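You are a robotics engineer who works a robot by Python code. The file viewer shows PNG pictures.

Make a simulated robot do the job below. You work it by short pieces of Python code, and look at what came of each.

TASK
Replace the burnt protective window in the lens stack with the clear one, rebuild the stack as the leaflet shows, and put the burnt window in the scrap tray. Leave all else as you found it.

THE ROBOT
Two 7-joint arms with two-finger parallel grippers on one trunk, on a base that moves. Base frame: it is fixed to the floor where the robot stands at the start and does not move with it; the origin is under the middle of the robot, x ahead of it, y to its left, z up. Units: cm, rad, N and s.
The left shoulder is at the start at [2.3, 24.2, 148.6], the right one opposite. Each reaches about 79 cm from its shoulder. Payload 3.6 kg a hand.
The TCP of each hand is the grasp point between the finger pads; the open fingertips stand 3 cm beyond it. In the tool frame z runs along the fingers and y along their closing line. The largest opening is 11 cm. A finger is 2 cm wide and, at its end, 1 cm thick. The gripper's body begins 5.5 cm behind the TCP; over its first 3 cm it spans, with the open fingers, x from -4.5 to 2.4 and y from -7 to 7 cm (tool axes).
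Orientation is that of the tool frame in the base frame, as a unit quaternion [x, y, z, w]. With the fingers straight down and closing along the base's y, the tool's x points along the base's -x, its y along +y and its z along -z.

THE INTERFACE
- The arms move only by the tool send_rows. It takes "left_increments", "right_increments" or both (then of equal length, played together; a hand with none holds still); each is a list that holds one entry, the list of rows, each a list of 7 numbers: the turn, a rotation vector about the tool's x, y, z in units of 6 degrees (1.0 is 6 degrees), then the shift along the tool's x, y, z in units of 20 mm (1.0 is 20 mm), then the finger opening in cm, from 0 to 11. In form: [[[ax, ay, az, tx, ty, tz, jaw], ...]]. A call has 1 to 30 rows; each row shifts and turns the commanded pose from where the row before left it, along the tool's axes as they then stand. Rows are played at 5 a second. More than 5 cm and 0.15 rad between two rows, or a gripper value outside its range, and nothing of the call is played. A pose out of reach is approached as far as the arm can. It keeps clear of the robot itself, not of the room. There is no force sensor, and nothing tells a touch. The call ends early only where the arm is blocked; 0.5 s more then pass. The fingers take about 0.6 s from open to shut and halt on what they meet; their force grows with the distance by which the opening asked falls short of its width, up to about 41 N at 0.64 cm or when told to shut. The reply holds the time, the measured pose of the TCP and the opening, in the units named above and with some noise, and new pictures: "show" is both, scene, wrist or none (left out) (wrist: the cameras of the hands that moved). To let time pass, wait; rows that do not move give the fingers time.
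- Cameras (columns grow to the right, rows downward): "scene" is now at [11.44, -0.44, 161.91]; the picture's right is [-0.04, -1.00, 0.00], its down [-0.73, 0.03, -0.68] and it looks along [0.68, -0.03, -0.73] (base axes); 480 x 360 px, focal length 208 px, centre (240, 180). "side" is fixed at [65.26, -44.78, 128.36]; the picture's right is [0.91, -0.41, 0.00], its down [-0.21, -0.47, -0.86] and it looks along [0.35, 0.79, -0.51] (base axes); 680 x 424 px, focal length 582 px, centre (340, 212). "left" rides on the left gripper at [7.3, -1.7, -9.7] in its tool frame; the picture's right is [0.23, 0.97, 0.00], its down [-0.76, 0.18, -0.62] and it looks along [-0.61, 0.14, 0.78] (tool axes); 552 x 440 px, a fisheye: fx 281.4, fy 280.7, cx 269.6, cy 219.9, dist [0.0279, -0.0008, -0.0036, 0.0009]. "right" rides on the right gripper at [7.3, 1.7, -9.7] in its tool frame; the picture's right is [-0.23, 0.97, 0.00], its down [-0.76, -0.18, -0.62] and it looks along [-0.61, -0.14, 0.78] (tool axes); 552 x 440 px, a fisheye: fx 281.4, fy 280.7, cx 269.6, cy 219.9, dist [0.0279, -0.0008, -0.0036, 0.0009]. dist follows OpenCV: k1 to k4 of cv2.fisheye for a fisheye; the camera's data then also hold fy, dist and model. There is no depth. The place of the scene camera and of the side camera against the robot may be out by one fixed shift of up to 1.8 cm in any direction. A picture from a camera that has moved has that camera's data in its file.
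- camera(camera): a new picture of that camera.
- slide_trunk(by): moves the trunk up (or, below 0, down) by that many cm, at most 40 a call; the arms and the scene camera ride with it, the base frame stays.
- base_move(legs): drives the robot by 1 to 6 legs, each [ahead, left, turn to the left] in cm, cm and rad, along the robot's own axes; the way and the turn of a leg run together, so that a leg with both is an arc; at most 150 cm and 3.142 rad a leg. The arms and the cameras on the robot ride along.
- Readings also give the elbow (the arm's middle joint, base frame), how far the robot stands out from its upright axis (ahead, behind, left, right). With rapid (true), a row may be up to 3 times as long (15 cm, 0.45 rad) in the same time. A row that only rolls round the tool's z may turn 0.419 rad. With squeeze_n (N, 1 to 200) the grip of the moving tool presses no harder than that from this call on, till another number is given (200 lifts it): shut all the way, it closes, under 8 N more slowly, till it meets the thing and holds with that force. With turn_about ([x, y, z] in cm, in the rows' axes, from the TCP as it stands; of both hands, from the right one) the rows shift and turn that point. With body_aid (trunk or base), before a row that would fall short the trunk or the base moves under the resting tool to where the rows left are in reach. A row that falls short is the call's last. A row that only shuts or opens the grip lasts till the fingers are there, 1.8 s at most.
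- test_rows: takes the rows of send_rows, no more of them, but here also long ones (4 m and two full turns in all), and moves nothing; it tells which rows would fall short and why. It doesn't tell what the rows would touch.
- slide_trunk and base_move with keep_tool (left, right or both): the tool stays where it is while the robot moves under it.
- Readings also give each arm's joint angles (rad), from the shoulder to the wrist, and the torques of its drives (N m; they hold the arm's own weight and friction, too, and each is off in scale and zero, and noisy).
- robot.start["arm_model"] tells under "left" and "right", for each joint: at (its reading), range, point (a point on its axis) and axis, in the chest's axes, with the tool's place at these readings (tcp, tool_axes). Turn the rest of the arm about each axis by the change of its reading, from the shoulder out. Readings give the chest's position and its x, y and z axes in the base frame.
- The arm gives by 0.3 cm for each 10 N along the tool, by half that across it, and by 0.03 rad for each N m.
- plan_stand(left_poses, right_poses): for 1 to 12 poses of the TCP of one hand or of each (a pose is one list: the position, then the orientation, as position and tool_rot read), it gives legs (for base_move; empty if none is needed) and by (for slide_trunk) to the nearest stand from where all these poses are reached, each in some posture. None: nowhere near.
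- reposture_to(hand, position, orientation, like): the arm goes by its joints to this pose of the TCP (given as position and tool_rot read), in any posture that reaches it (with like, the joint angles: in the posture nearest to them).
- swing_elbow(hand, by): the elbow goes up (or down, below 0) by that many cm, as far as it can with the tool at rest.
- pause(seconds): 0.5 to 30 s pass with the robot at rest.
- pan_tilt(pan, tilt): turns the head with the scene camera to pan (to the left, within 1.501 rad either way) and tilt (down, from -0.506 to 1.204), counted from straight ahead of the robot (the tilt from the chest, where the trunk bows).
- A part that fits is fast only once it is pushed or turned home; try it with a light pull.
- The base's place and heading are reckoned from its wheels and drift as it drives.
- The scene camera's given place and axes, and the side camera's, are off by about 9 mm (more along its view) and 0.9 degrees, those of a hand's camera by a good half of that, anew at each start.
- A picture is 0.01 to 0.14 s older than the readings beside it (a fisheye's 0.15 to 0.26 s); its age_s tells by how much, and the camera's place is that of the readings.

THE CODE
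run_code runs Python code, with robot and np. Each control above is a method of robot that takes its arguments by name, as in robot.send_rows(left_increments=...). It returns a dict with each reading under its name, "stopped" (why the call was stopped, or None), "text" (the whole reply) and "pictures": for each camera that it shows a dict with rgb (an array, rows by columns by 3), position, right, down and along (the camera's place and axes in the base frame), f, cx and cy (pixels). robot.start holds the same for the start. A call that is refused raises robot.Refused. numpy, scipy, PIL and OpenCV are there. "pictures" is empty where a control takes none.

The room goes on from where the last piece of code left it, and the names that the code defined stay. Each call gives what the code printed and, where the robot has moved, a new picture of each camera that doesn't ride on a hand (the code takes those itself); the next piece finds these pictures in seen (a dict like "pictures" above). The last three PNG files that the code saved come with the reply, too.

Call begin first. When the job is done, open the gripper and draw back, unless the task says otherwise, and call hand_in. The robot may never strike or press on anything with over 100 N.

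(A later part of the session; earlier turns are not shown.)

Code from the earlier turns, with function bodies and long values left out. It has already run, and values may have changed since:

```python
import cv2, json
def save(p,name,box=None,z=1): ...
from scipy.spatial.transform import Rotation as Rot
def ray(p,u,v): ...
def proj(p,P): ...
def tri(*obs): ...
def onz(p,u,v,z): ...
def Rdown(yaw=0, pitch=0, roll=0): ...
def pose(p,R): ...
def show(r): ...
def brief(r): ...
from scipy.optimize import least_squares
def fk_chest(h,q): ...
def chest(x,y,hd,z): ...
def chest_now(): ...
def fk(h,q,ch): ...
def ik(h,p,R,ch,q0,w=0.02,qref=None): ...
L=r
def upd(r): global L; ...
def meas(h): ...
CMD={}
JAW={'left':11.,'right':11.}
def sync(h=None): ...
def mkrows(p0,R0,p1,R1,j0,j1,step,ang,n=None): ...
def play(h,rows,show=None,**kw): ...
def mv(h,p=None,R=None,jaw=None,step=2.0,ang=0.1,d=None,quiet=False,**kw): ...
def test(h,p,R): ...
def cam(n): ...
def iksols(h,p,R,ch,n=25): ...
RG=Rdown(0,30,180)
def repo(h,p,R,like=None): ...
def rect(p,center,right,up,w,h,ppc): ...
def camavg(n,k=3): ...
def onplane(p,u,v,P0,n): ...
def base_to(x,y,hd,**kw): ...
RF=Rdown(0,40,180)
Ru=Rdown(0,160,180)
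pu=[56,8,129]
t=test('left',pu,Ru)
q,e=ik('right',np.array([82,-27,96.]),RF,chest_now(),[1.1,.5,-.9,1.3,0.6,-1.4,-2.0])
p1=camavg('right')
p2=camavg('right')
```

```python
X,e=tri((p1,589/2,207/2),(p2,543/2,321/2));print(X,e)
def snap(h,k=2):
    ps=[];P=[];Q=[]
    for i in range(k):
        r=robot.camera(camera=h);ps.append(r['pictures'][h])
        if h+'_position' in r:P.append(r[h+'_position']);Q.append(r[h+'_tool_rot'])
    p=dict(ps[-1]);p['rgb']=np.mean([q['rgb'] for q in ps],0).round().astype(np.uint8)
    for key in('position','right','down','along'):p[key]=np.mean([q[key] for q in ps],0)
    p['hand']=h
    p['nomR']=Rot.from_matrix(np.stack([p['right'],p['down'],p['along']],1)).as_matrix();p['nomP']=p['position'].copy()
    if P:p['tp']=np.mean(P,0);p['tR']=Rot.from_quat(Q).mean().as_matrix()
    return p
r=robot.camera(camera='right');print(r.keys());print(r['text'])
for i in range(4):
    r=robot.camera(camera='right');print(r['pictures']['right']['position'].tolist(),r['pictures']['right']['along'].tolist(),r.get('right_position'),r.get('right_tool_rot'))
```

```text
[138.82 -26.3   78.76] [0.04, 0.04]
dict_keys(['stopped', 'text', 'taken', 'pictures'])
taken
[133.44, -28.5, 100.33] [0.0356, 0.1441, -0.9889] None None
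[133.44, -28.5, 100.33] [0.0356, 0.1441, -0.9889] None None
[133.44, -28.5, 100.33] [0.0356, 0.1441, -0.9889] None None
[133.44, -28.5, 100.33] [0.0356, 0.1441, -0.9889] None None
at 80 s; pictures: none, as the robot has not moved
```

```python
for i in range(4):
    r=upd(robot.pause(seconds=0.5));c=cam('right');print(r['right_position'],r['right_tool_rot'],c['position'].tolist(),c['along'].tolist())
V=[p1,p2]
for p in V: p['nomR']=Rot.from_matrix(np.stack([p['right'],p['down'],p['along']],1)).as_matrix();p['nomP']=p['position'].copy();p['hand']='right'
C=np.array([138.8,-26.3,79.])
for yaw,pit,off in[(0,65,[-6,0,5]),(30,55,[-6,-4,6]),(55,50,[-4,-6,6]),(-25,55,[-7,3,6]),(0,28,[-3,0,8]),(20,35,[-3,2,6])]:
    R=Rdown(yaw,pit,180);t=test('right',C+off,R)
    if not t.startswith('every'): print(yaw,pit,t);continue
    mv('right',C+off,R,step=2.5);V.append(snap('right'));print(L['right_elbow'])
def sheet(ims,cols,name,z=1):
    h,w=ims[0].shape[:2];rows=-(-len(ims)//cols);S=np.zeros((rows*h,cols*w,3),np.uint8)
    for i,m in enumerate(ims):S[i//cols*h:i//cols*h+h,i%cols*w:i%cols*w+w]=m
    save(S,name,z=z)
sheet([p['rgb'] for p in V],3,'a.png')
```

```text
[134.09, -26.83, 88.21] [0.94, -0.001, 0.341, -0.001] [133.41, -28.49, 100.3] [0.0368, 0.1438, -0.9889]
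[134.1, -26.83, 88.21] [0.94, -0.001, 0.341, -0.001] [133.42, -28.5, 100.3] [0.0367, 0.1438, -0.9889]
[134.1, -26.83, 88.21] [0.94, -0.001, 0.341, -0.001] [133.42, -28.49, 100.3] [0.0367, 0.1439, -0.9889]
[134.1, -26.82, 88.21] [0.94, -0.001, 0.341, -0.001] [133.42, -28.49, 100.3] [0.0367, 0.1439, -0.9889]
right at [132.94 -26.19  84.13] err [0.14 0.11 0.13] rot [-0.07 -0.25 -0.32] w 11.0
[98.79, -49.13, 98.16]
right at [133.02 -30.33  85.02] err [ 0.22 -0.03  0.02] rot [-0.18 -0.2   0.07] w 11.0
[99.04, -56.16, 105.85]
right at [134.91 -32.28  85.25] err [0.11 0.02 0.25] rot [0.28 0.25 0.  ] w 11.0
[102.24, -49.56, 112.4]
right at [131.95 -23.22  85.26] err [0.15 0.08 0.26] rot [ 0.06 -0.14  0.31] w 11.0
[102.69, -38.31, 108.51]
right at [135.73 -26.3   87.18] err [-0.07  0.    0.18] rot [ 0.47 -0.02  0.47] w 11.0
[102.89, -41.85, 109.28]
right at [135.87 -24.25  85.15] err [0.07 0.05 0.15] rot [ 0.23 -0.06 -0.01] w 11.0
[102.8, -44.34, 107.92]
at 95 s; pictures: scene, side, a.png
```

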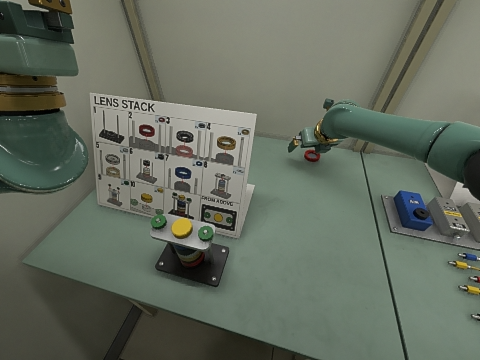

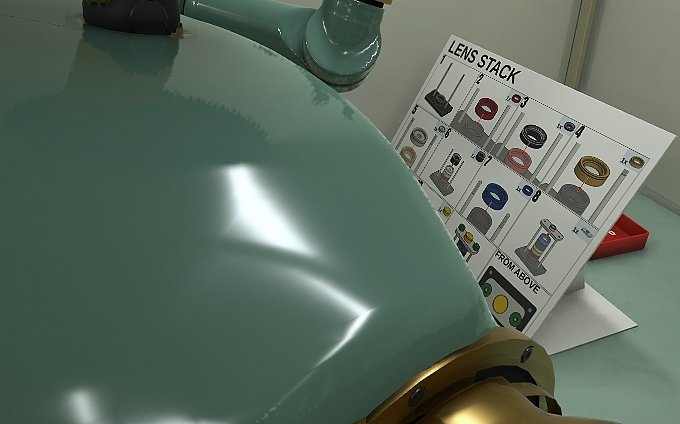

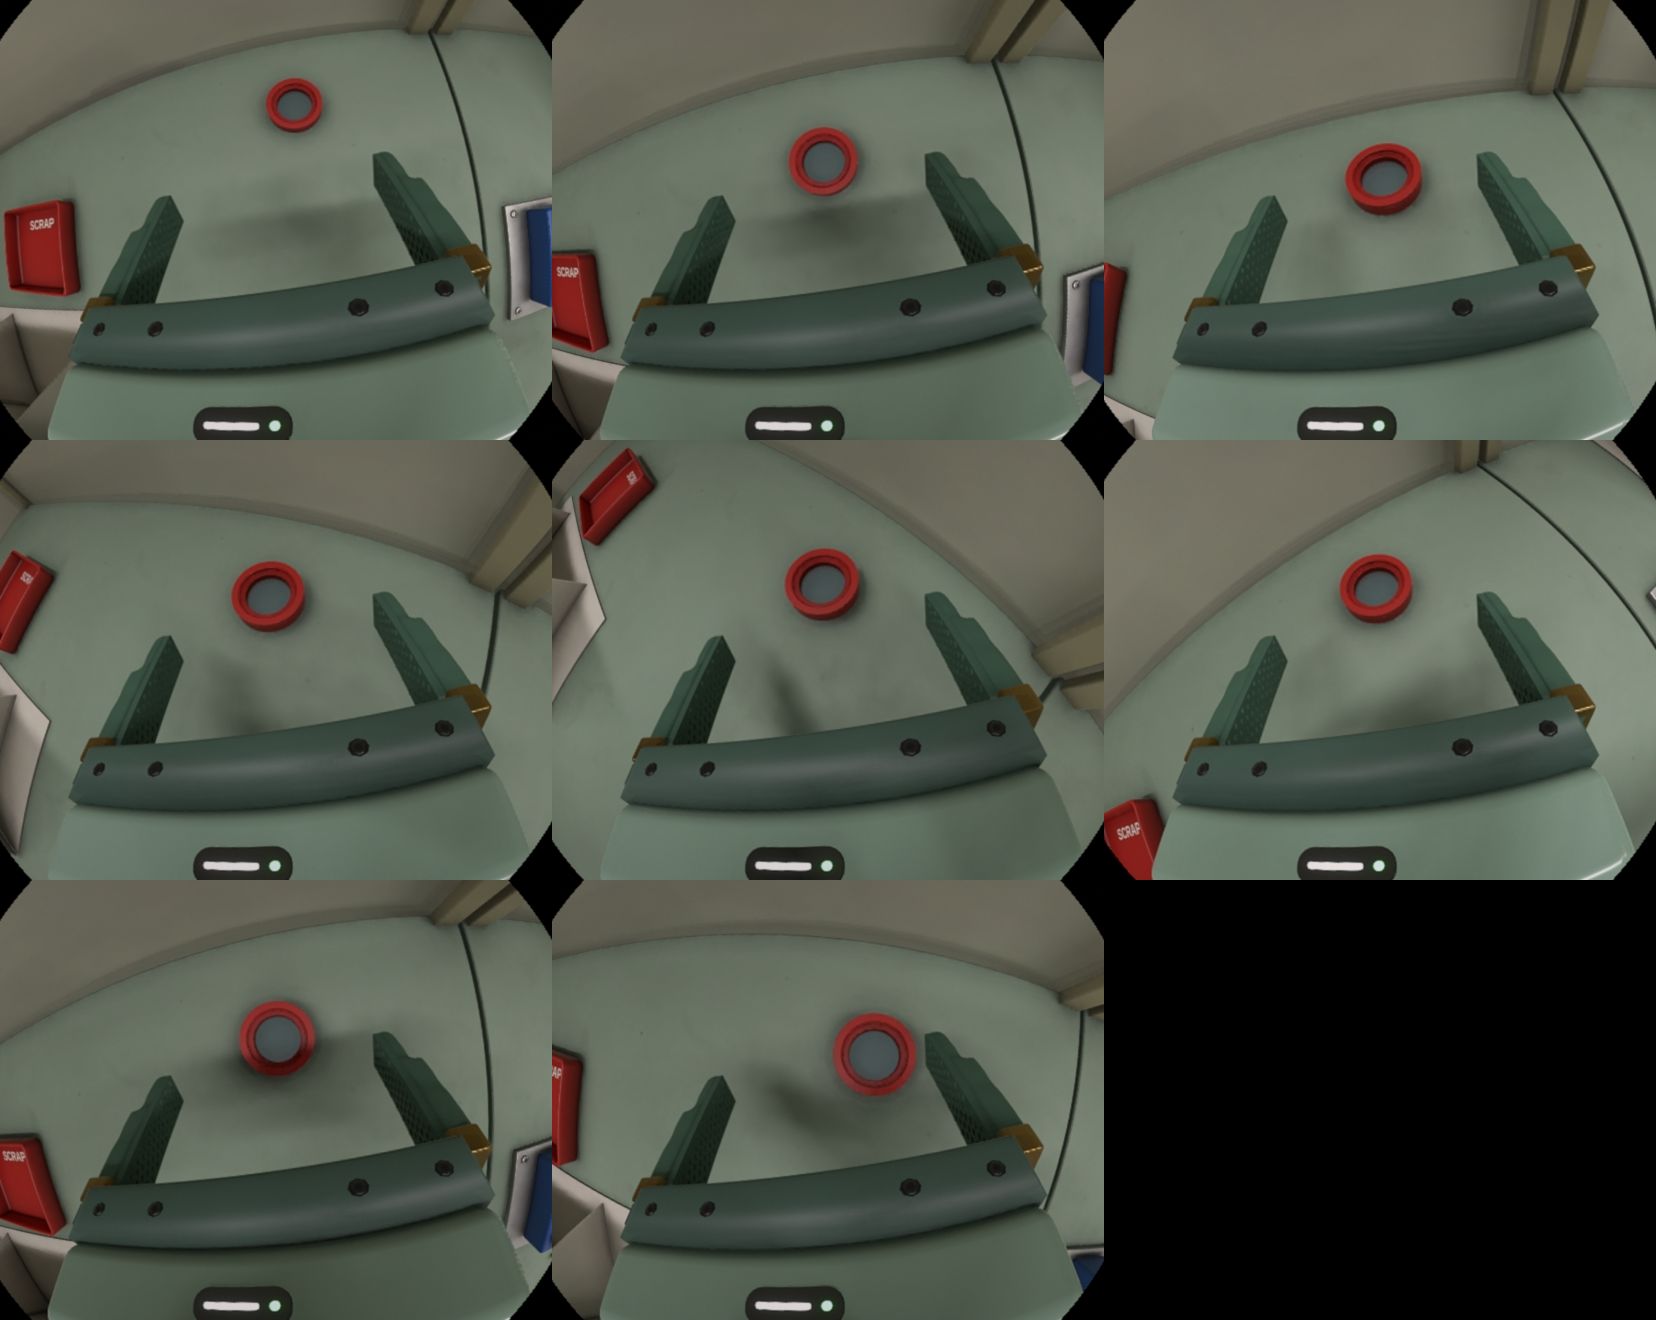

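```python
from scipy import ndimage as ndi
CAL={'left':np.zeros(6),'right':np.zeros(6)}
def corr(p,c=None):
    c=CAL[p['hand']] if c is None else c
    q=dict(p);R=p['nomR']@Rot.from_rotvec(c[3:]).as_matrix()
    q['position']=p['nomP']+p['nomR']@c[:3];q['right'],q['down'],q['along']=R.T;return q
def camdirs(p,uv):
    K=np.array([[p['f'],0,p['cx']],[0,p['fy'],p['cy']],[0,0,1.]])
    xy=cv2.fisheye.undistortPoints(np.array(uv,float).reshape(-1,1,2),K,np.array(p['dist'],float))[:,0]
    d=np.c_[xy,np.ones(len(xy))];return d/np.linalg.norm(d,axis=1,keepdims=True)
def outline(p,score,c,rmin,rmax,n=72):
    pts=[]
    for a in np.linspace(0,2*np.pi,n,endpoint=False):
        rs=np.arange(rmin,rmax,.1);v=ndi.map_coordinates(score,[c[1]+rs*np.sin(a),c[0]+rs*np.cos(a)],order=1)
        g=-ndi.gaussian_filter1d(v,8,order=1);hi=np.where(v>0.4*v.max())[0]
        if len(hi)==0: continue
        k=hi[-1];lo=max(k-25,0);k=lo+np.argmax(g[lo:k+25]);pts.append([c[0]+rs[k]*np.cos(a),c[1]+rs[k]*np.sin(a)])
    return np.array(pts)
def cyl_res(q,dc,cx,cy,z0,z1,r):
    D=dc@np.stack([q['right'],q['down'],q['along']]);o=q['position']
    t=((cx-o[0])*D[:,0]+(cy-o[1])*D[:,1])/(D[:,0]**2+D[:,1]**2+1e-12)
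    ta=(z0-o[2])/D[:,2];tb=(z1-o[2])/D[:,2];t=np.clip(t,np.minimum(ta,tb),np.maximum(ta,tb))
    return np.hypot(o[0]+t*D[:,0]-cx,o[1]+t*D[:,1]-cy)-r
OB=[]
for p in V:
    im=p['rgb'].astype(float);sco=np.clip(im[...,0]-im[...,1],-5,None)+5
    c=proj(p,C)[0];R_=281*2.5/np.linalg.norm(p['position']-C)
    o=outline(p,sco,c,R_*.5,R_*1.35);OB.append(camdirs(p,o))
def f(x):
    return np.r_[np.concatenate([cyl_res(corr(p,x[5:]),d,*x[:5]) for p,d in zip(V,OB)]),x[5:8]*.02,x[8:]*2]
o=least_squares(f,np.r_[138.8,-26.3,78.3,79.3,2.5,np.zeros(6)],loss='soft_l1',f_scale=.03)
np.set_printoptions(precision=3,suppress=True,linewidth=150)
print(o.x,np.std(o.fun));J=o.jac;print(np.sqrt(np.diag(np.linalg.inv(J.T@J)))*np.std(o.fun))
print([o.fun[i*72:(i+1)*72].std().round(3) for i in range(8)])
xr=o.x
```

```text
[138.962 -26.29   78.215  79.328   2.733  -0.024  -0.89   -0.725  -0.031  -0.006   0.018] 0.1024353279801511
[0.031 0.031 0.085 0.071 0.022 0.161 0.095 0.165 0.005 0.009 0.007]
[np.float64(0.119), np.float64(0.113), np.float64(0.114), np.float64(0.099), np.float64(0.092), np.float64(0.12), np.float64(0.03), np.float64(0.018)]
at 95 s; pictures: none, as the robot has not moved
```

```python
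def crop(p,c,half,z,marks=(),gain=1.0):
    M=np.array([[1/z,0,c[0]-half],[0,1/z,c[1]-half]]);n=int(2*half*z)
    im=cv2.warpAffine(p['rgb'],M,(n,n),flags=cv2.INTER_CUBIC|cv2.WARP_INVERSE_MAP)
    if gain!=1: im=(255*(im/255.)**(1/gain)).astype(np.uint8)
    im=np.ascontiguousarray(im)
    for pts,col in marks:
        for u,v in np.atleast_2d(pts): cv2.circle(im,(int(round((u-c[0]+half)*z)),int(round((v-c[1]+half)*z))),1,col,-1)
    return im
def circ(cx,cy,z,r,n=48):
    a=np.linspace(0,2*np.pi,n,endpoint=False);return np.c_[cx+r*np.cos(a),cy+r*np.sin(a),np.full(n,z)]
ims=[]
for p in V:
    im=p['rgb'].astype(float);sco=np.clip(im[...,0]-im[...,1],-5,None)+5
    c=proj(p,C)[0];R_=281*2.5/np.linalg.norm(p['position']-C)
    o_=outline(p,sco,c,R_*.5,R_*1.35)
    ims.append(crop(p,c,55,4,[(o_,(255,255,0)),(c,(0,255,255))]))
sheet(ims,4,'a.png')
```

```text
at 95 s; pictures: a.png
```

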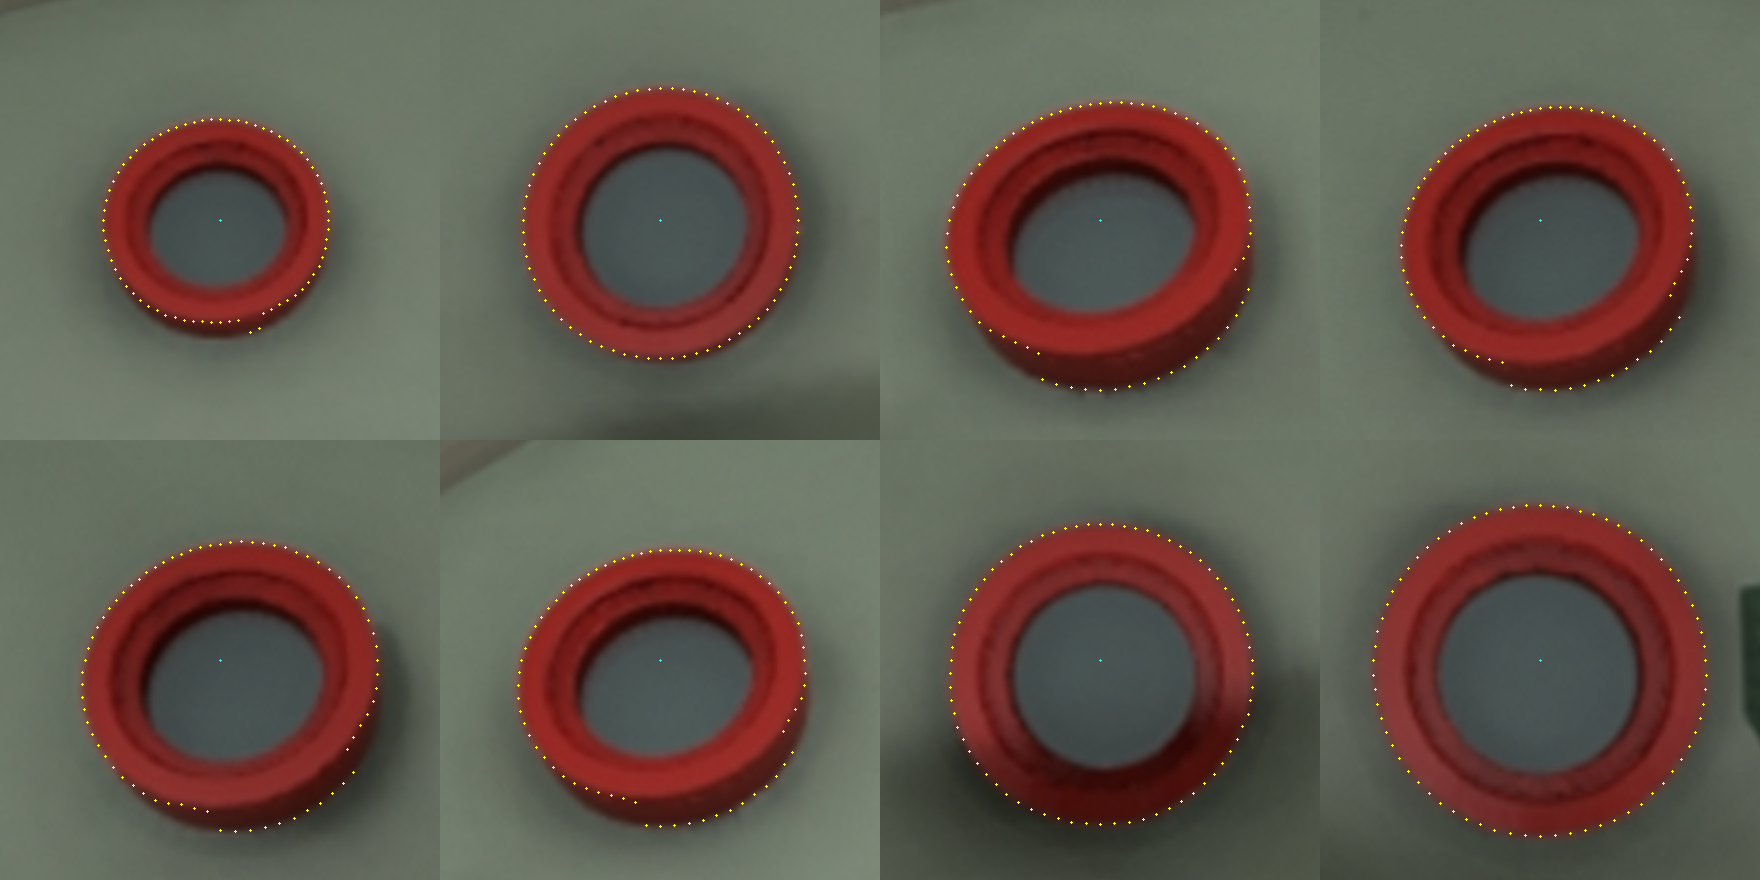

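```python
def redscore(p):
    im=p['rgb'].astype(float);return np.clip((im[...,0]-im[...,1])/(im[...,0]+im[...,1]+8)+.07,0,.55)
OB=[]
for p in V:
    c=proj(p,C)[0];R_=281*2.5/np.linalg.norm(p['position']-C)
    OB.append(camdirs(p,outline(p,redscore(p),c,R_*.5,R_*1.45)))
o=least_squares(f,np.r_[138.8,-26.3,78.3,79.3,2.5,np.zeros(6)],loss='soft_l1',f_scale=.03)
print(o.x,np.std(o.fun));J=o.jac;print(np.sqrt(np.diag(np.linalg.inv(J.T@J)))*np.std(o.fun))
print([float(o.fun[i*72:(i+1)*72].std().round(3)) for i in range(8)])
xr=o.x
# fingertip check
pm,Rm=meas('right')
tips=np.array([[x,y,3] for x in(1,-1) for y in(5.5,-5.5)])@Rm.T+pm
print(proj(V[-1],tips)*2);print(proj(corr(V[-1],xr[5:]),tips)*2)
p=V[-1];sheet([crop(p,c,30,10,[(proj(p,tips),(255,255,0)),(proj(corr(p,xr[5:]),tips),(255,0,255))],1.5) for c in([175,210],[380,170])],2,'a.png')
```

```text
[138.968 -26.29   78.213  79.299   2.769  -0.082  -0.888  -0.863  -0.032  -0.003   0.016] 0.05695436232688068
[0.016 0.014 0.046 0.037 0.012 0.086 0.049 0.089 0.003 0.005 0.004]
[0.033, 0.09, 0.063, 0.059, 0.023, 0.052, 0.042, 0.024]
[[747.878 290.855]
 [341.064 373.402]
 [749.902 357.265]
 [368.685 429.327]]
[[741.23  311.106]
 [354.053 392.987]
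 [743.468 372.112]
 [381.31  443.766]]
at 95 s; pictures: a.png
```

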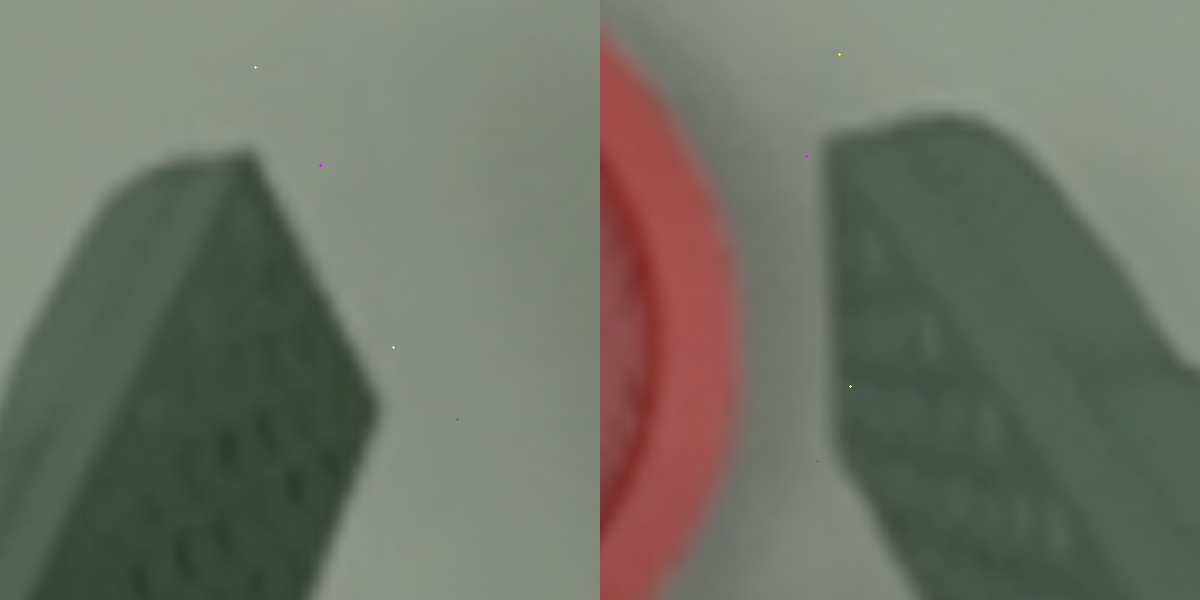

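```python
TIPUV={'right':np.array([[380-30+22.5,170-30+13.3],[175-30+25.1,210-30+14.8],[380-30+23.4,170-30+45.0],[175-30+38.2,210-30+41.0]])}
def f2(x):
    return np.r_[np.concatenate([cyl_res(corr(p,x[5:]),d,*x[:5]) for p,d in zip(V,OB)]),x[5:8]*.02,x[8:]*2,(proj(corr(V[-1],x[5:]),tips)-TIPUV['right']).ravel()*.3]
o=least_squares(f2,np.r_[138.8,-26.3,78.3,79.3,2.5,np.zeros(6)])
print(o.x,np.std(o.fun),o.fun[-8:]/.3)
for p,d in zip(V,OB):
    g=least_squares(lambda y:cyl_res(corr(p,o.x[5:]),d,y[0],y[1],o.x[2],o.x[3],y[2]),o.x[[0,1,4]])
    print(g.x,g.fun.std().round(3),p['position'])
g=least_squares(lambda x:np.r_[(proj(corr(V[-1],x),tips)-TIPUV['right']).ravel(),x[:3]/.3*.3,x[3:]/.006*.3],np.zeros(6));print(g.x,g.fun)
```

```text
[138.965 -26.37   78.037  79.147   2.701   0.059  -0.654  -0.164  -0.018  -0.001   0.006] 0.06964929011098851 [-0.028 -0.125  0.28  -0.242 -0.008  0.468  1.32   0.41 ]
[139.003 -26.32    2.679] 0.018 [127.32 -25.62 104.44]
[139.061 -26.383   2.699] 0.013 [133.44 -28.5  100.33]
[139.061 -26.332   2.705] 0.022 [127.07 -27.71  94.78]
[138.926 -26.418   2.685] 0.02 [130.52 -33.57  96.6 ]
[139.016 -26.4     2.711] 0.019 [134.74 -35.67  97.09]
[138.845 -26.401   2.697] 0.019 [127.62 -23.09  96.69]
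[138.834 -26.361   2.716] 0.024 [137.8  -27.9   99.14]
[138.976 -26.343   2.723] 0.008 [136.83 -25.61  97.36]
[ 0.013 -0.43  -0.098 -0.003  0.003  0.004] [-0.095 -0.394 -0.354 -0.597 -0.06   0.508  0.538  0.507  0.013 -0.43  -0.098 -0.144  0.155  0.194]
at 95 s; pictures: none, as the robot has not moved
```

```python
CAL['right']=o.x[5:].copy();xr=o.x.copy()
def ringfit(p,C,z0,z1,r,score=redscore):
    q=corr(p);c=proj(q,[C[0],C[1],z1])[0];R_=281*r/np.linalg.norm(q['position']-[C[0],C[1],z1])
    d=camdirs(p,outline(p,score(p),c,R_*.5,R_*1.4))
    g=least_squares(lambda y:cyl_res(q,d,y[0],y[1],z0,z1,y[2]),[C[0],C[1],r],loss='soft_l1',f_scale=.03)
    return g.x,g.fun.std()
def pause(t=0.5): return upd(robot.pause(seconds=t))
P0=CMD['right'][0].copy()
for d in([0,0,0],[-3,0,0],[0,3,0],[0,-3,0],[0,0,3],[1.5,0,0]):
    mv('right',P0+d,quiet=True);mv('right',P0,quiet=True)
    a=snap('right');ma=meas('right')[0];pause(1.0);b=snap('right')
    print(d,ringfit(a,xr,*xr[2:5])[0],ringfit(b,xr,*xr[2:5])[0],ma-P0,meas('right')[0]-P0)
```

```text
[0, 0, 0] [138.898 -26.375   2.73 ] [138.901 -26.387   2.726] [0.08 0.08 0.18] [0.08 0.09 0.18]
[-3, 0, 0] [138.904 -26.527   2.742] [138.885 -26.5     2.732] [0.02 0.04 0.2 ] [0.06 0.08 0.18]
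[0, 3, 0] [138.984 -26.862   2.72 ] [138.934 -26.417   2.718] [ 0.09 -0.01  0.24] [0.08 0.04 0.25]
[0, -3, 0] [138.795 -26.321   2.714] [138.867 -26.382   2.712] [0.05 0.09 0.05] [0.06 0.09 0.06]
[0, 0, 3] [138.739 -26.354   2.677] [138.841 -26.421   2.731] [0.03 0.   0.18] [0.02 0.   0.19]
[1.5, 0, 0] [138.805 -26.462   2.741] [138.881 -26.458   2.743] [0.05 0.05 0.22] [0.04 0.06 0.2 ]
at 109 s; pictures: scene, side
```

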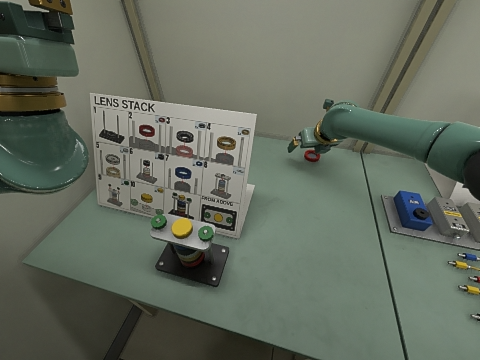

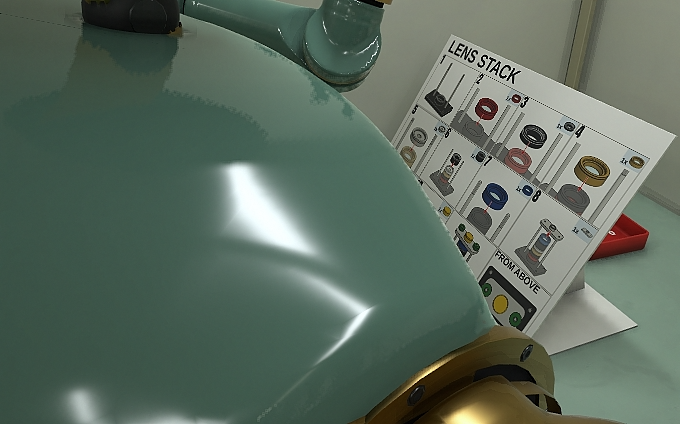

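```python
def look(h,k=2,t=0.6):
    pause(t);p=snap(h,k);p['tp'],p['tR']=meas(h);p['w']=L[h+'_grip_width'];return p
V=[]
for yaw,pit,off in[(20,35,[-3,2,6]),(0,28,[-3,0,8]),(-25,55,[-7,3,6]),(0,65,[-6,0,5]),(0,68,[-9,0,5]),(30,55,[-6,-4,6]),(55,50,[-4,-6,6]),(30,45,[-9,-9,12]),(0,40,[-9,3,13]),(0,40,[-4,0,5]),(0,30,[-2,0,6])]:
    R=Rdown(yaw,pit,180);t=test('right',C+off,R)
    if not t.startswith('every'): print(yaw,pit,t);continue
    mv('right',C+off,R,step=2.5,quiet=True);V.append(look('right'))
OB=[]
for p in V:
    c=proj(corr(p),C)[0];R_=281*2.7/np.linalg.norm(p['position']-C)
    OB.append(camdirs(p,outline(p,redscore(p),c,R_*.5,R_*1.4)))
tips=np.array([[x,y,3] for x in(1,-1) for y in(5.5,-5.5)])@V[-1]['tR'].T+V[-1]['tp']
o=least_squares(f2,xr);print(o.x,np.std(o.fun),o.fun[-8:]/.3)
for p,d in zip(V,OB):
    g=least_squares(lambda y:cyl_res(corr(p,o.x[5:]),d,y[0],y[1],o.x[2],o.x[3],y[2]),o.x[[0,1,4]]);print(g.x,g.fun.std().round(3))
o1=least_squares(f,xr);print(o1.x,np.std(o1.fun))
```

```text
[139.049 -26.364  78.363  79.607   2.647   0.167  -0.205  -0.016   0.016  -0.006  -0.007] 0.0673203858825653 [ 0.104 -0.027 -0.119 -0.532  0.479  1.414  0.61   1.013]
[139.017 -26.381   2.666] 0.009
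[139.061 -26.274   2.658] 0.018
[139.149 -26.399   2.655] 0.018
[138.985 -26.348   2.637] 0.021
[139.05  -26.368   2.664] 0.033
[139.098 -26.36    2.638] 0.021
[139.171 -26.419   2.634] 0.018
[139.013 -26.347   2.637] 0.019
[139.045 -26.37    2.635] 0.021
[138.876 -26.392   2.638] 0.018
[139.073 -26.342   2.665] 0.018
[139.118 -26.341  78.422  79.679   2.626   0.096  -0.317   0.073   0.016  -0.004  -0.007] 0.06024076849168569
at 129 s; pictures: scene, side
```

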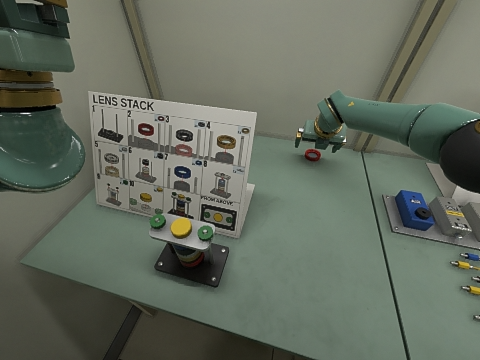

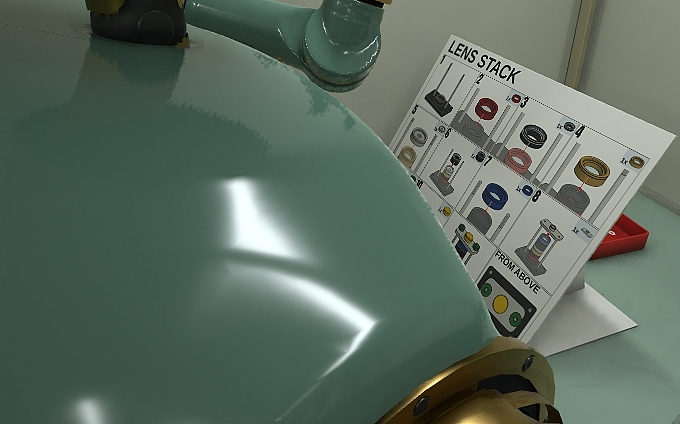

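```python
CAL['right']=o.x[5:].copy();xr=o.x.copy();print(L['chest position'])
def jac(h):
    q=np.array(L[h+'_joint angles']);ch=chest_now();p,R,_=fk(h,q,ch);J=np.zeros((6,7))
    for i in range(7):
        d=q.copy();d[i]+=1e-4;a,B,_=fk(h,d,ch);J[:3,i]=(a-p)/1e-4/100;J[3:,i]=Rot.from_matrix(B@R.T).as_rotvec()/1e-4
    return J
def tq(h): return np.array(L[h+'_joint torques'])
def force(h,t0): return np.linalg.lstsq(jac(h)[:3].T,-(tq(h)-t0),rcond=None)[0]
def tip(h):
    p,R=meas(h);return p+3*R[:,2]
def mvt(h,t,R=None,**kw):
    R=CMD[h][1] if R is None else R;return mv(h,np.array(t,float)-3*R[:,2],R,**kw)
mvt('right',[139.05,-26.36,82],RG,jaw=8,step=1.5);pause()
mvt('right',[139.05,-26.36,79.6],step=.6);pause();t0=tq('right')
for z in np.arange(79.4,77.9,-.15):
    mvt('right',[139.05,-26.36,z],quiet=True);pause();F=force('right',t0)
    print(round(z,2),tip('right'),F)
    if F[2]>4:break
save(snap('right'),'a.png',z=2)
```

```text
[64.18, -19.29, 112.05]
right at [137.69 -26.31  84.8 ] err [0.14  0.05  0.202] rot [ 0.221 -0.018  0.059] w 8.0
right at [137.62 -26.36  82.63] err [0.07  0.    0.432] rot [ 0.221 -0.018  0.059] w 8.0
79.4 [139.141 -26.26   79.682] [ 0.016  0.791 -0.109]
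79.25 [138.951 -26.36   79.462] [-0.796 -0.221  0.535]
79.1 [139.241 -26.268  79.452] [ 0.577  1.013 -0.275]
78.95 [139.161 -26.33   79.012] [-0.44   0.074  0.325]
78.8 [139.141 -26.228  79.022] [-0.196  0.463  0.29 ]
78.65 [139.211 -26.38   78.922] [-0.012 -0.038  0.055]
78.5 [139.141 -26.158  78.482] [0.389 0.942 0.1  ]
78.35 [139.201 -26.35   78.542] [-0.003  0.207 -0.01 ]
78.2 [139.166 -26.34   78.495] [0.358 0.569 2.371]
78.05 [139.167 -26.338  78.492] [1.115 2.221 4.788]
at 143 s; pictures: scene, side, a.png
```

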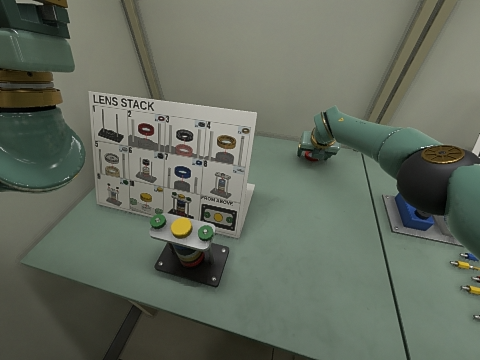

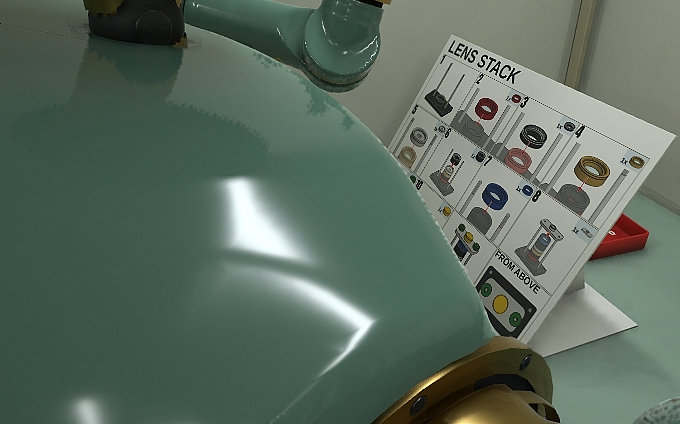

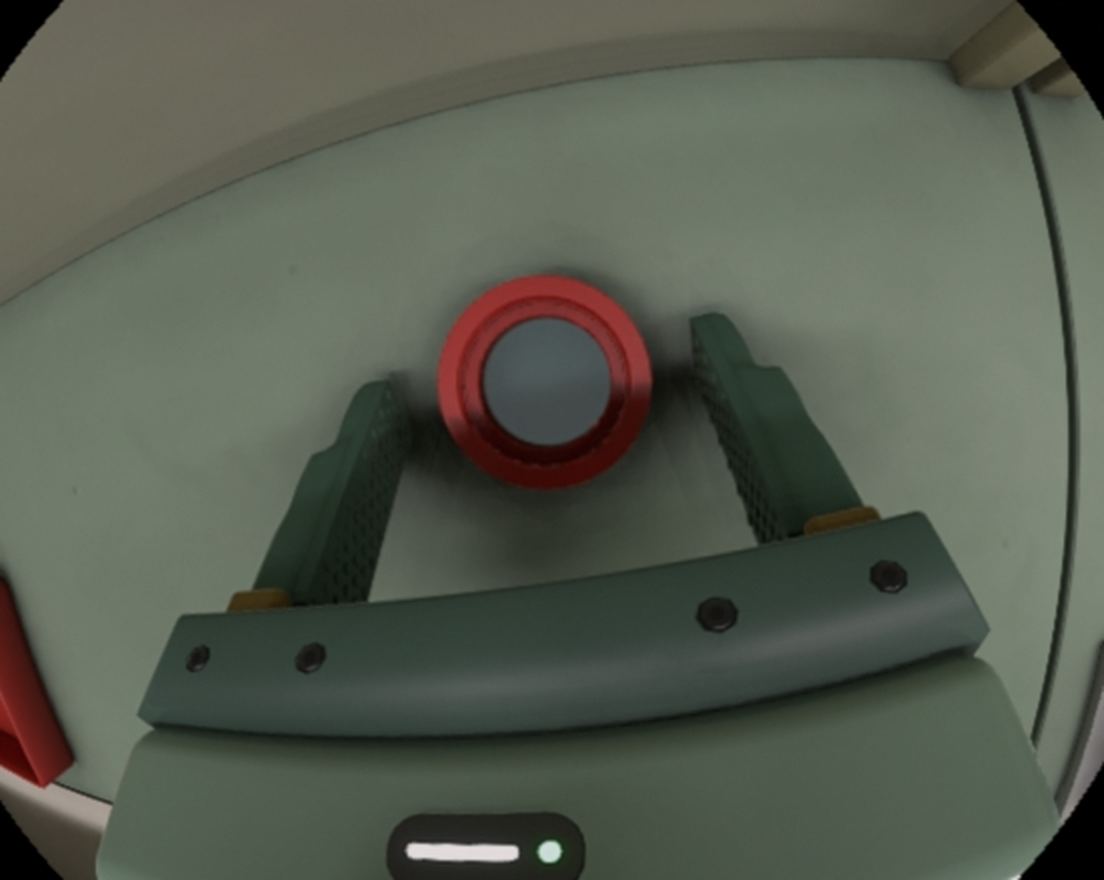

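```python
ZT=78.0
def grip(h,w,n=None,hold=2):
    kw={} if n is None else {'squeeze_n':n}
    r=play(h,[[0,0,0,0,0,0,w]]*hold,**kw);JAW[h]=w;pause();print('grip',L[h+'_grip_width']);return r
def servo(h,t,R=None,tol=.06,n=5,verbose=True,axes=(1,1,1)):
    # bring the measured fingertip centre to t
    t=np.array(t,float);ax=np.array(axes,float)
    mvt(h,t,R,quiet=True,step=1.0);pause()
    for i in range(n):
        e=(t-tip(h))*ax
        if np.abs(e).max()<tol:break
        mv(h,d=e*.7,quiet=True);pause()
    if verbose:print('tip',tip(h),'err',tip(h)-t,'its',i)
servo('right',[139.4,-26.36,78.8],tol=.1)
grip('right',0,15)
pa=snap('right')
mv('right',d=[0,0,1.5],step=.5);mv('right',d=[-2,0,5],step=1.5);pb=look('right');print(L['right_grip_width'])
sheet([pa['rgb'],pb['rgb']],2,'a.png',1.5)
```

```text
tip [139.386 -26.336  78.715] err [-0.014  0.024 -0.085] its 2
grip 5.38
right at [137.8  -26.26  82.85] err [-0.008  0.145  0.204] rot [ 0.14  -0.128 -0.081] w 5.38
right at [135.9  -26.35  87.81] err [0.092 0.055 0.164] rot [ 0.14  -0.128 -0.081] w 5.38
5.38
at 152 s; pictures: scene, side, a.png
```

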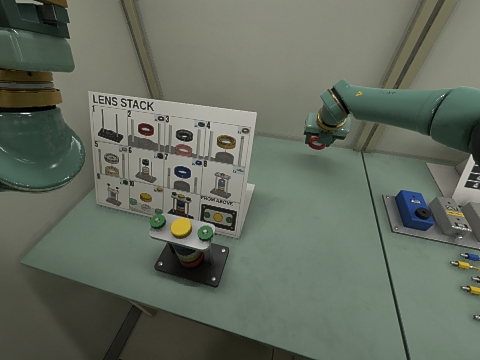

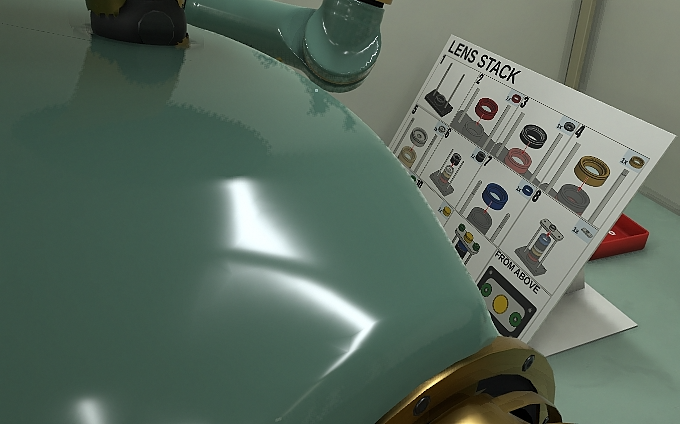

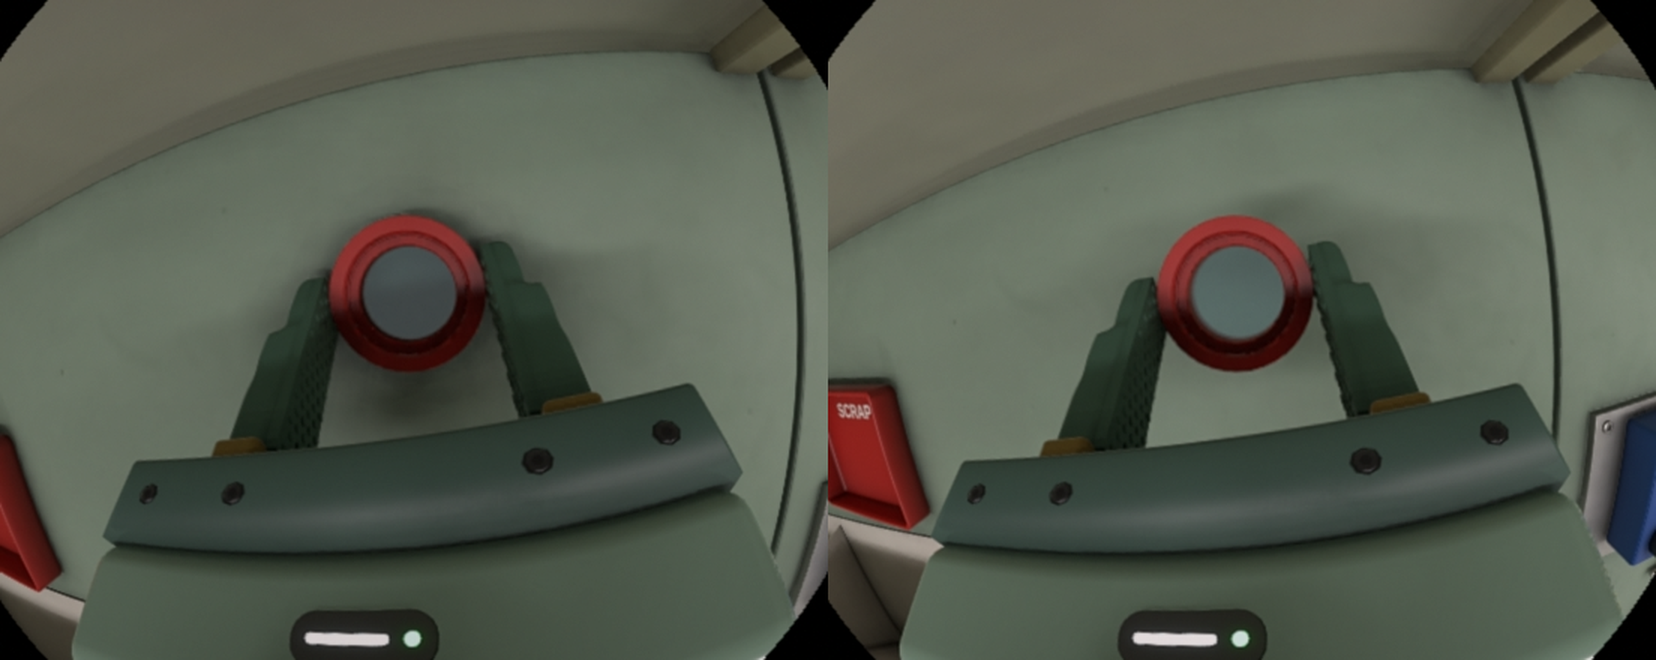

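```python
mv('right',[120,-30,96],step=2.5)
base_to(44,-21,L['robot x, y, heading'][2])
upd(robot.slide_trunk(by=129-L['chest position'][2]));sync()
base_to(47,-21,0.0);brief(L)
```

```text
right at [119.97 -30.2   96.02] err [-0.03 -0.2   0.02] rot [ 0.251 -0.269 -0.051] w 5.38
base [44.29, -20.92, 0.256] [62.5, 30.9, 55.9, 50.7]
base [46.86, -21.17, -0.011] [62.3, 32.4, 53.0, 49.7]
stopped None | time_s 160.3 | left_position [92.7, -0.4, 145.97] | left_tool_rot [0.172, -0.023, 0.976, 0.13] | left_grip_width 10.99 | left_elbow [72.3, 24.02, 117.73] | right_position [105.76, -46.13, 113.24] | right_tool_rot [0.957, -0.128, 0.259, 0.034] | right_grip_width 5.38 | right_joint angles [1.824, 0.714, -1.813, 1.625, -2.367, 1.475, 0.829] | right_elbow [76.08, -63.85, 132.93] | trunk travel left (down, up) [-40.4, 35.9] | robot x, y, heading [46.86, -21.17, -0.011] | stands out [62.3, 32.4, 53.0, 49.7] | chest position [49.31, -21.12, 129.14] | chest x [0.9975, -0.0114, -0.0695]
at 160 s; pictures: scene, side
```

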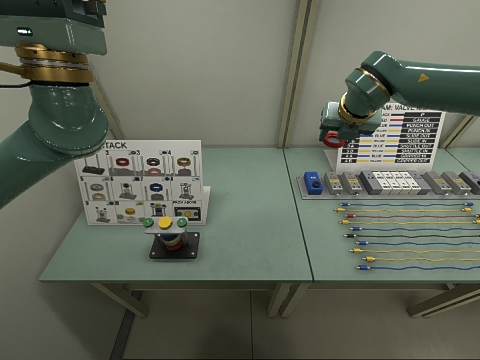

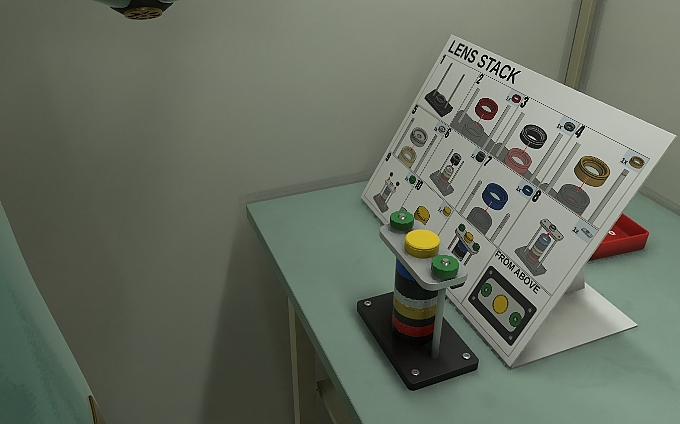

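```python
def go(h,p,R,**kw):
    t=test(h,p,R)
    if not t.startswith('every'): print('NOT DONE:',t);return None
    return mv(h,p,R,**kw)
go('left',[98,14,118],Rdown(0,90,180),step=3,ang=.14);go('left',[94,20,100],RG,step=3,ang=.14);print(L['left_joint angles'],L['left_elbow'])
Rv=Rdown(60,-6,180)
go('right',np.array([82,-20,109])-3*Rv[:,2],Rv,step=2.5);pause();print(L['right_joint angles'],L['right_elbow'])
p=camavg('side');c=proj(p,tip('right'))[0];save(crop(p,c,80,6),'a.png');pside_ring=p
```

```text
left at [ 98.05  13.94 118.  ] err [ 0.05 -0.06  0.  ] rot [ 0.    -0.    -0.324] w 10.99
left at [ 94.01  19.84 100.21] err [ 0.01 -0.16  0.21] rot [ 0.     0.093 -0.   ] w 10.99
[0.826, 1.349, -1.052, 1.932, 1.272, -1.108, -2.122] [59.45, 32.72, 123.18]
right at [ 82.27 -19.84 111.98] err [ 0.113 -0.112 -0.004] rot [-0.055 -0.062  0.377] w 5.38
[1.89, 0.12, -1.763, 1.792, -1.843, 1.745, 0.016] [81.59, -46.73, 136.39]
at 170 s; pictures: scene, side, a.png
```

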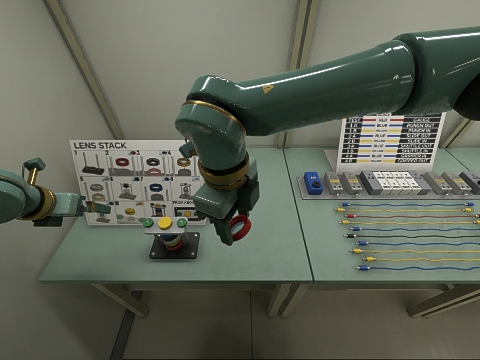

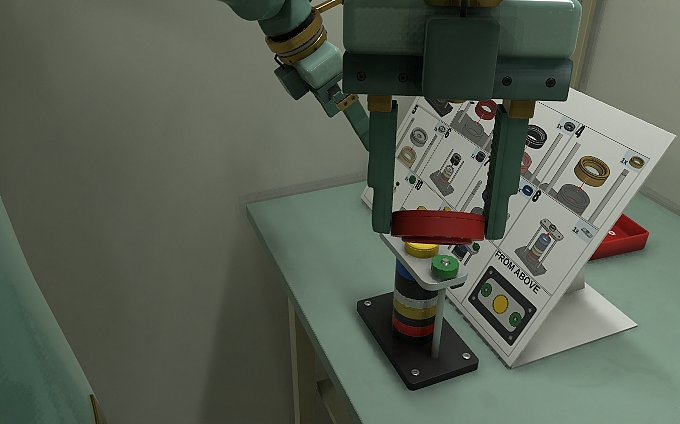

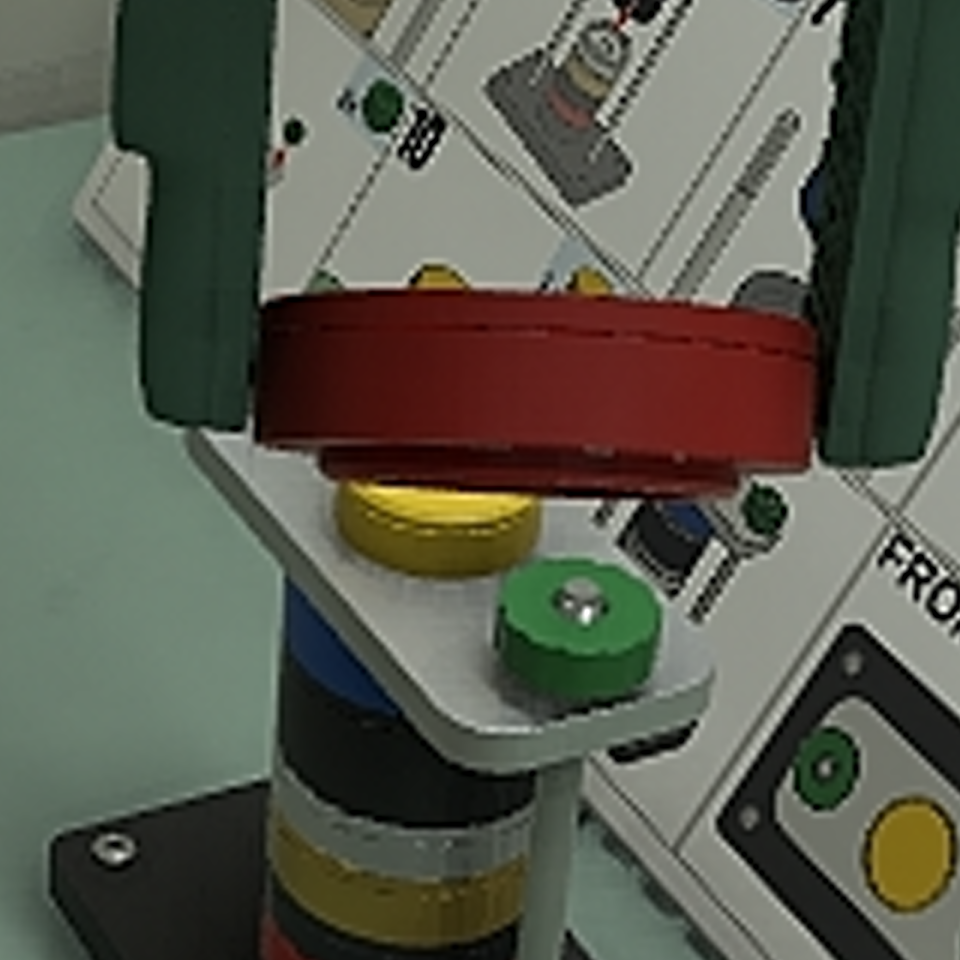

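```python
Rv=Rdown(72,-2,180)
go('right',np.array([77,-19,112])-3*Rv[:,2],Rv,step=2);pause()
p=camavg('side',4);c=proj(p,tip('right'))[0];a=crop(p,c,65,7,gain=1.5)
pr=look('right',4);b=crop(pr,[272,195],65,7,gain=1.5)
sheet([a,b],2,'a.png')
```

```text
right at [ 77.17 -19.15 114.9 ] err [ 0.138 -0.25  -0.098] rot [ 0.327 -0.204  0.023] w 5.38
at 172 s; pictures: scene, side, a.png
```

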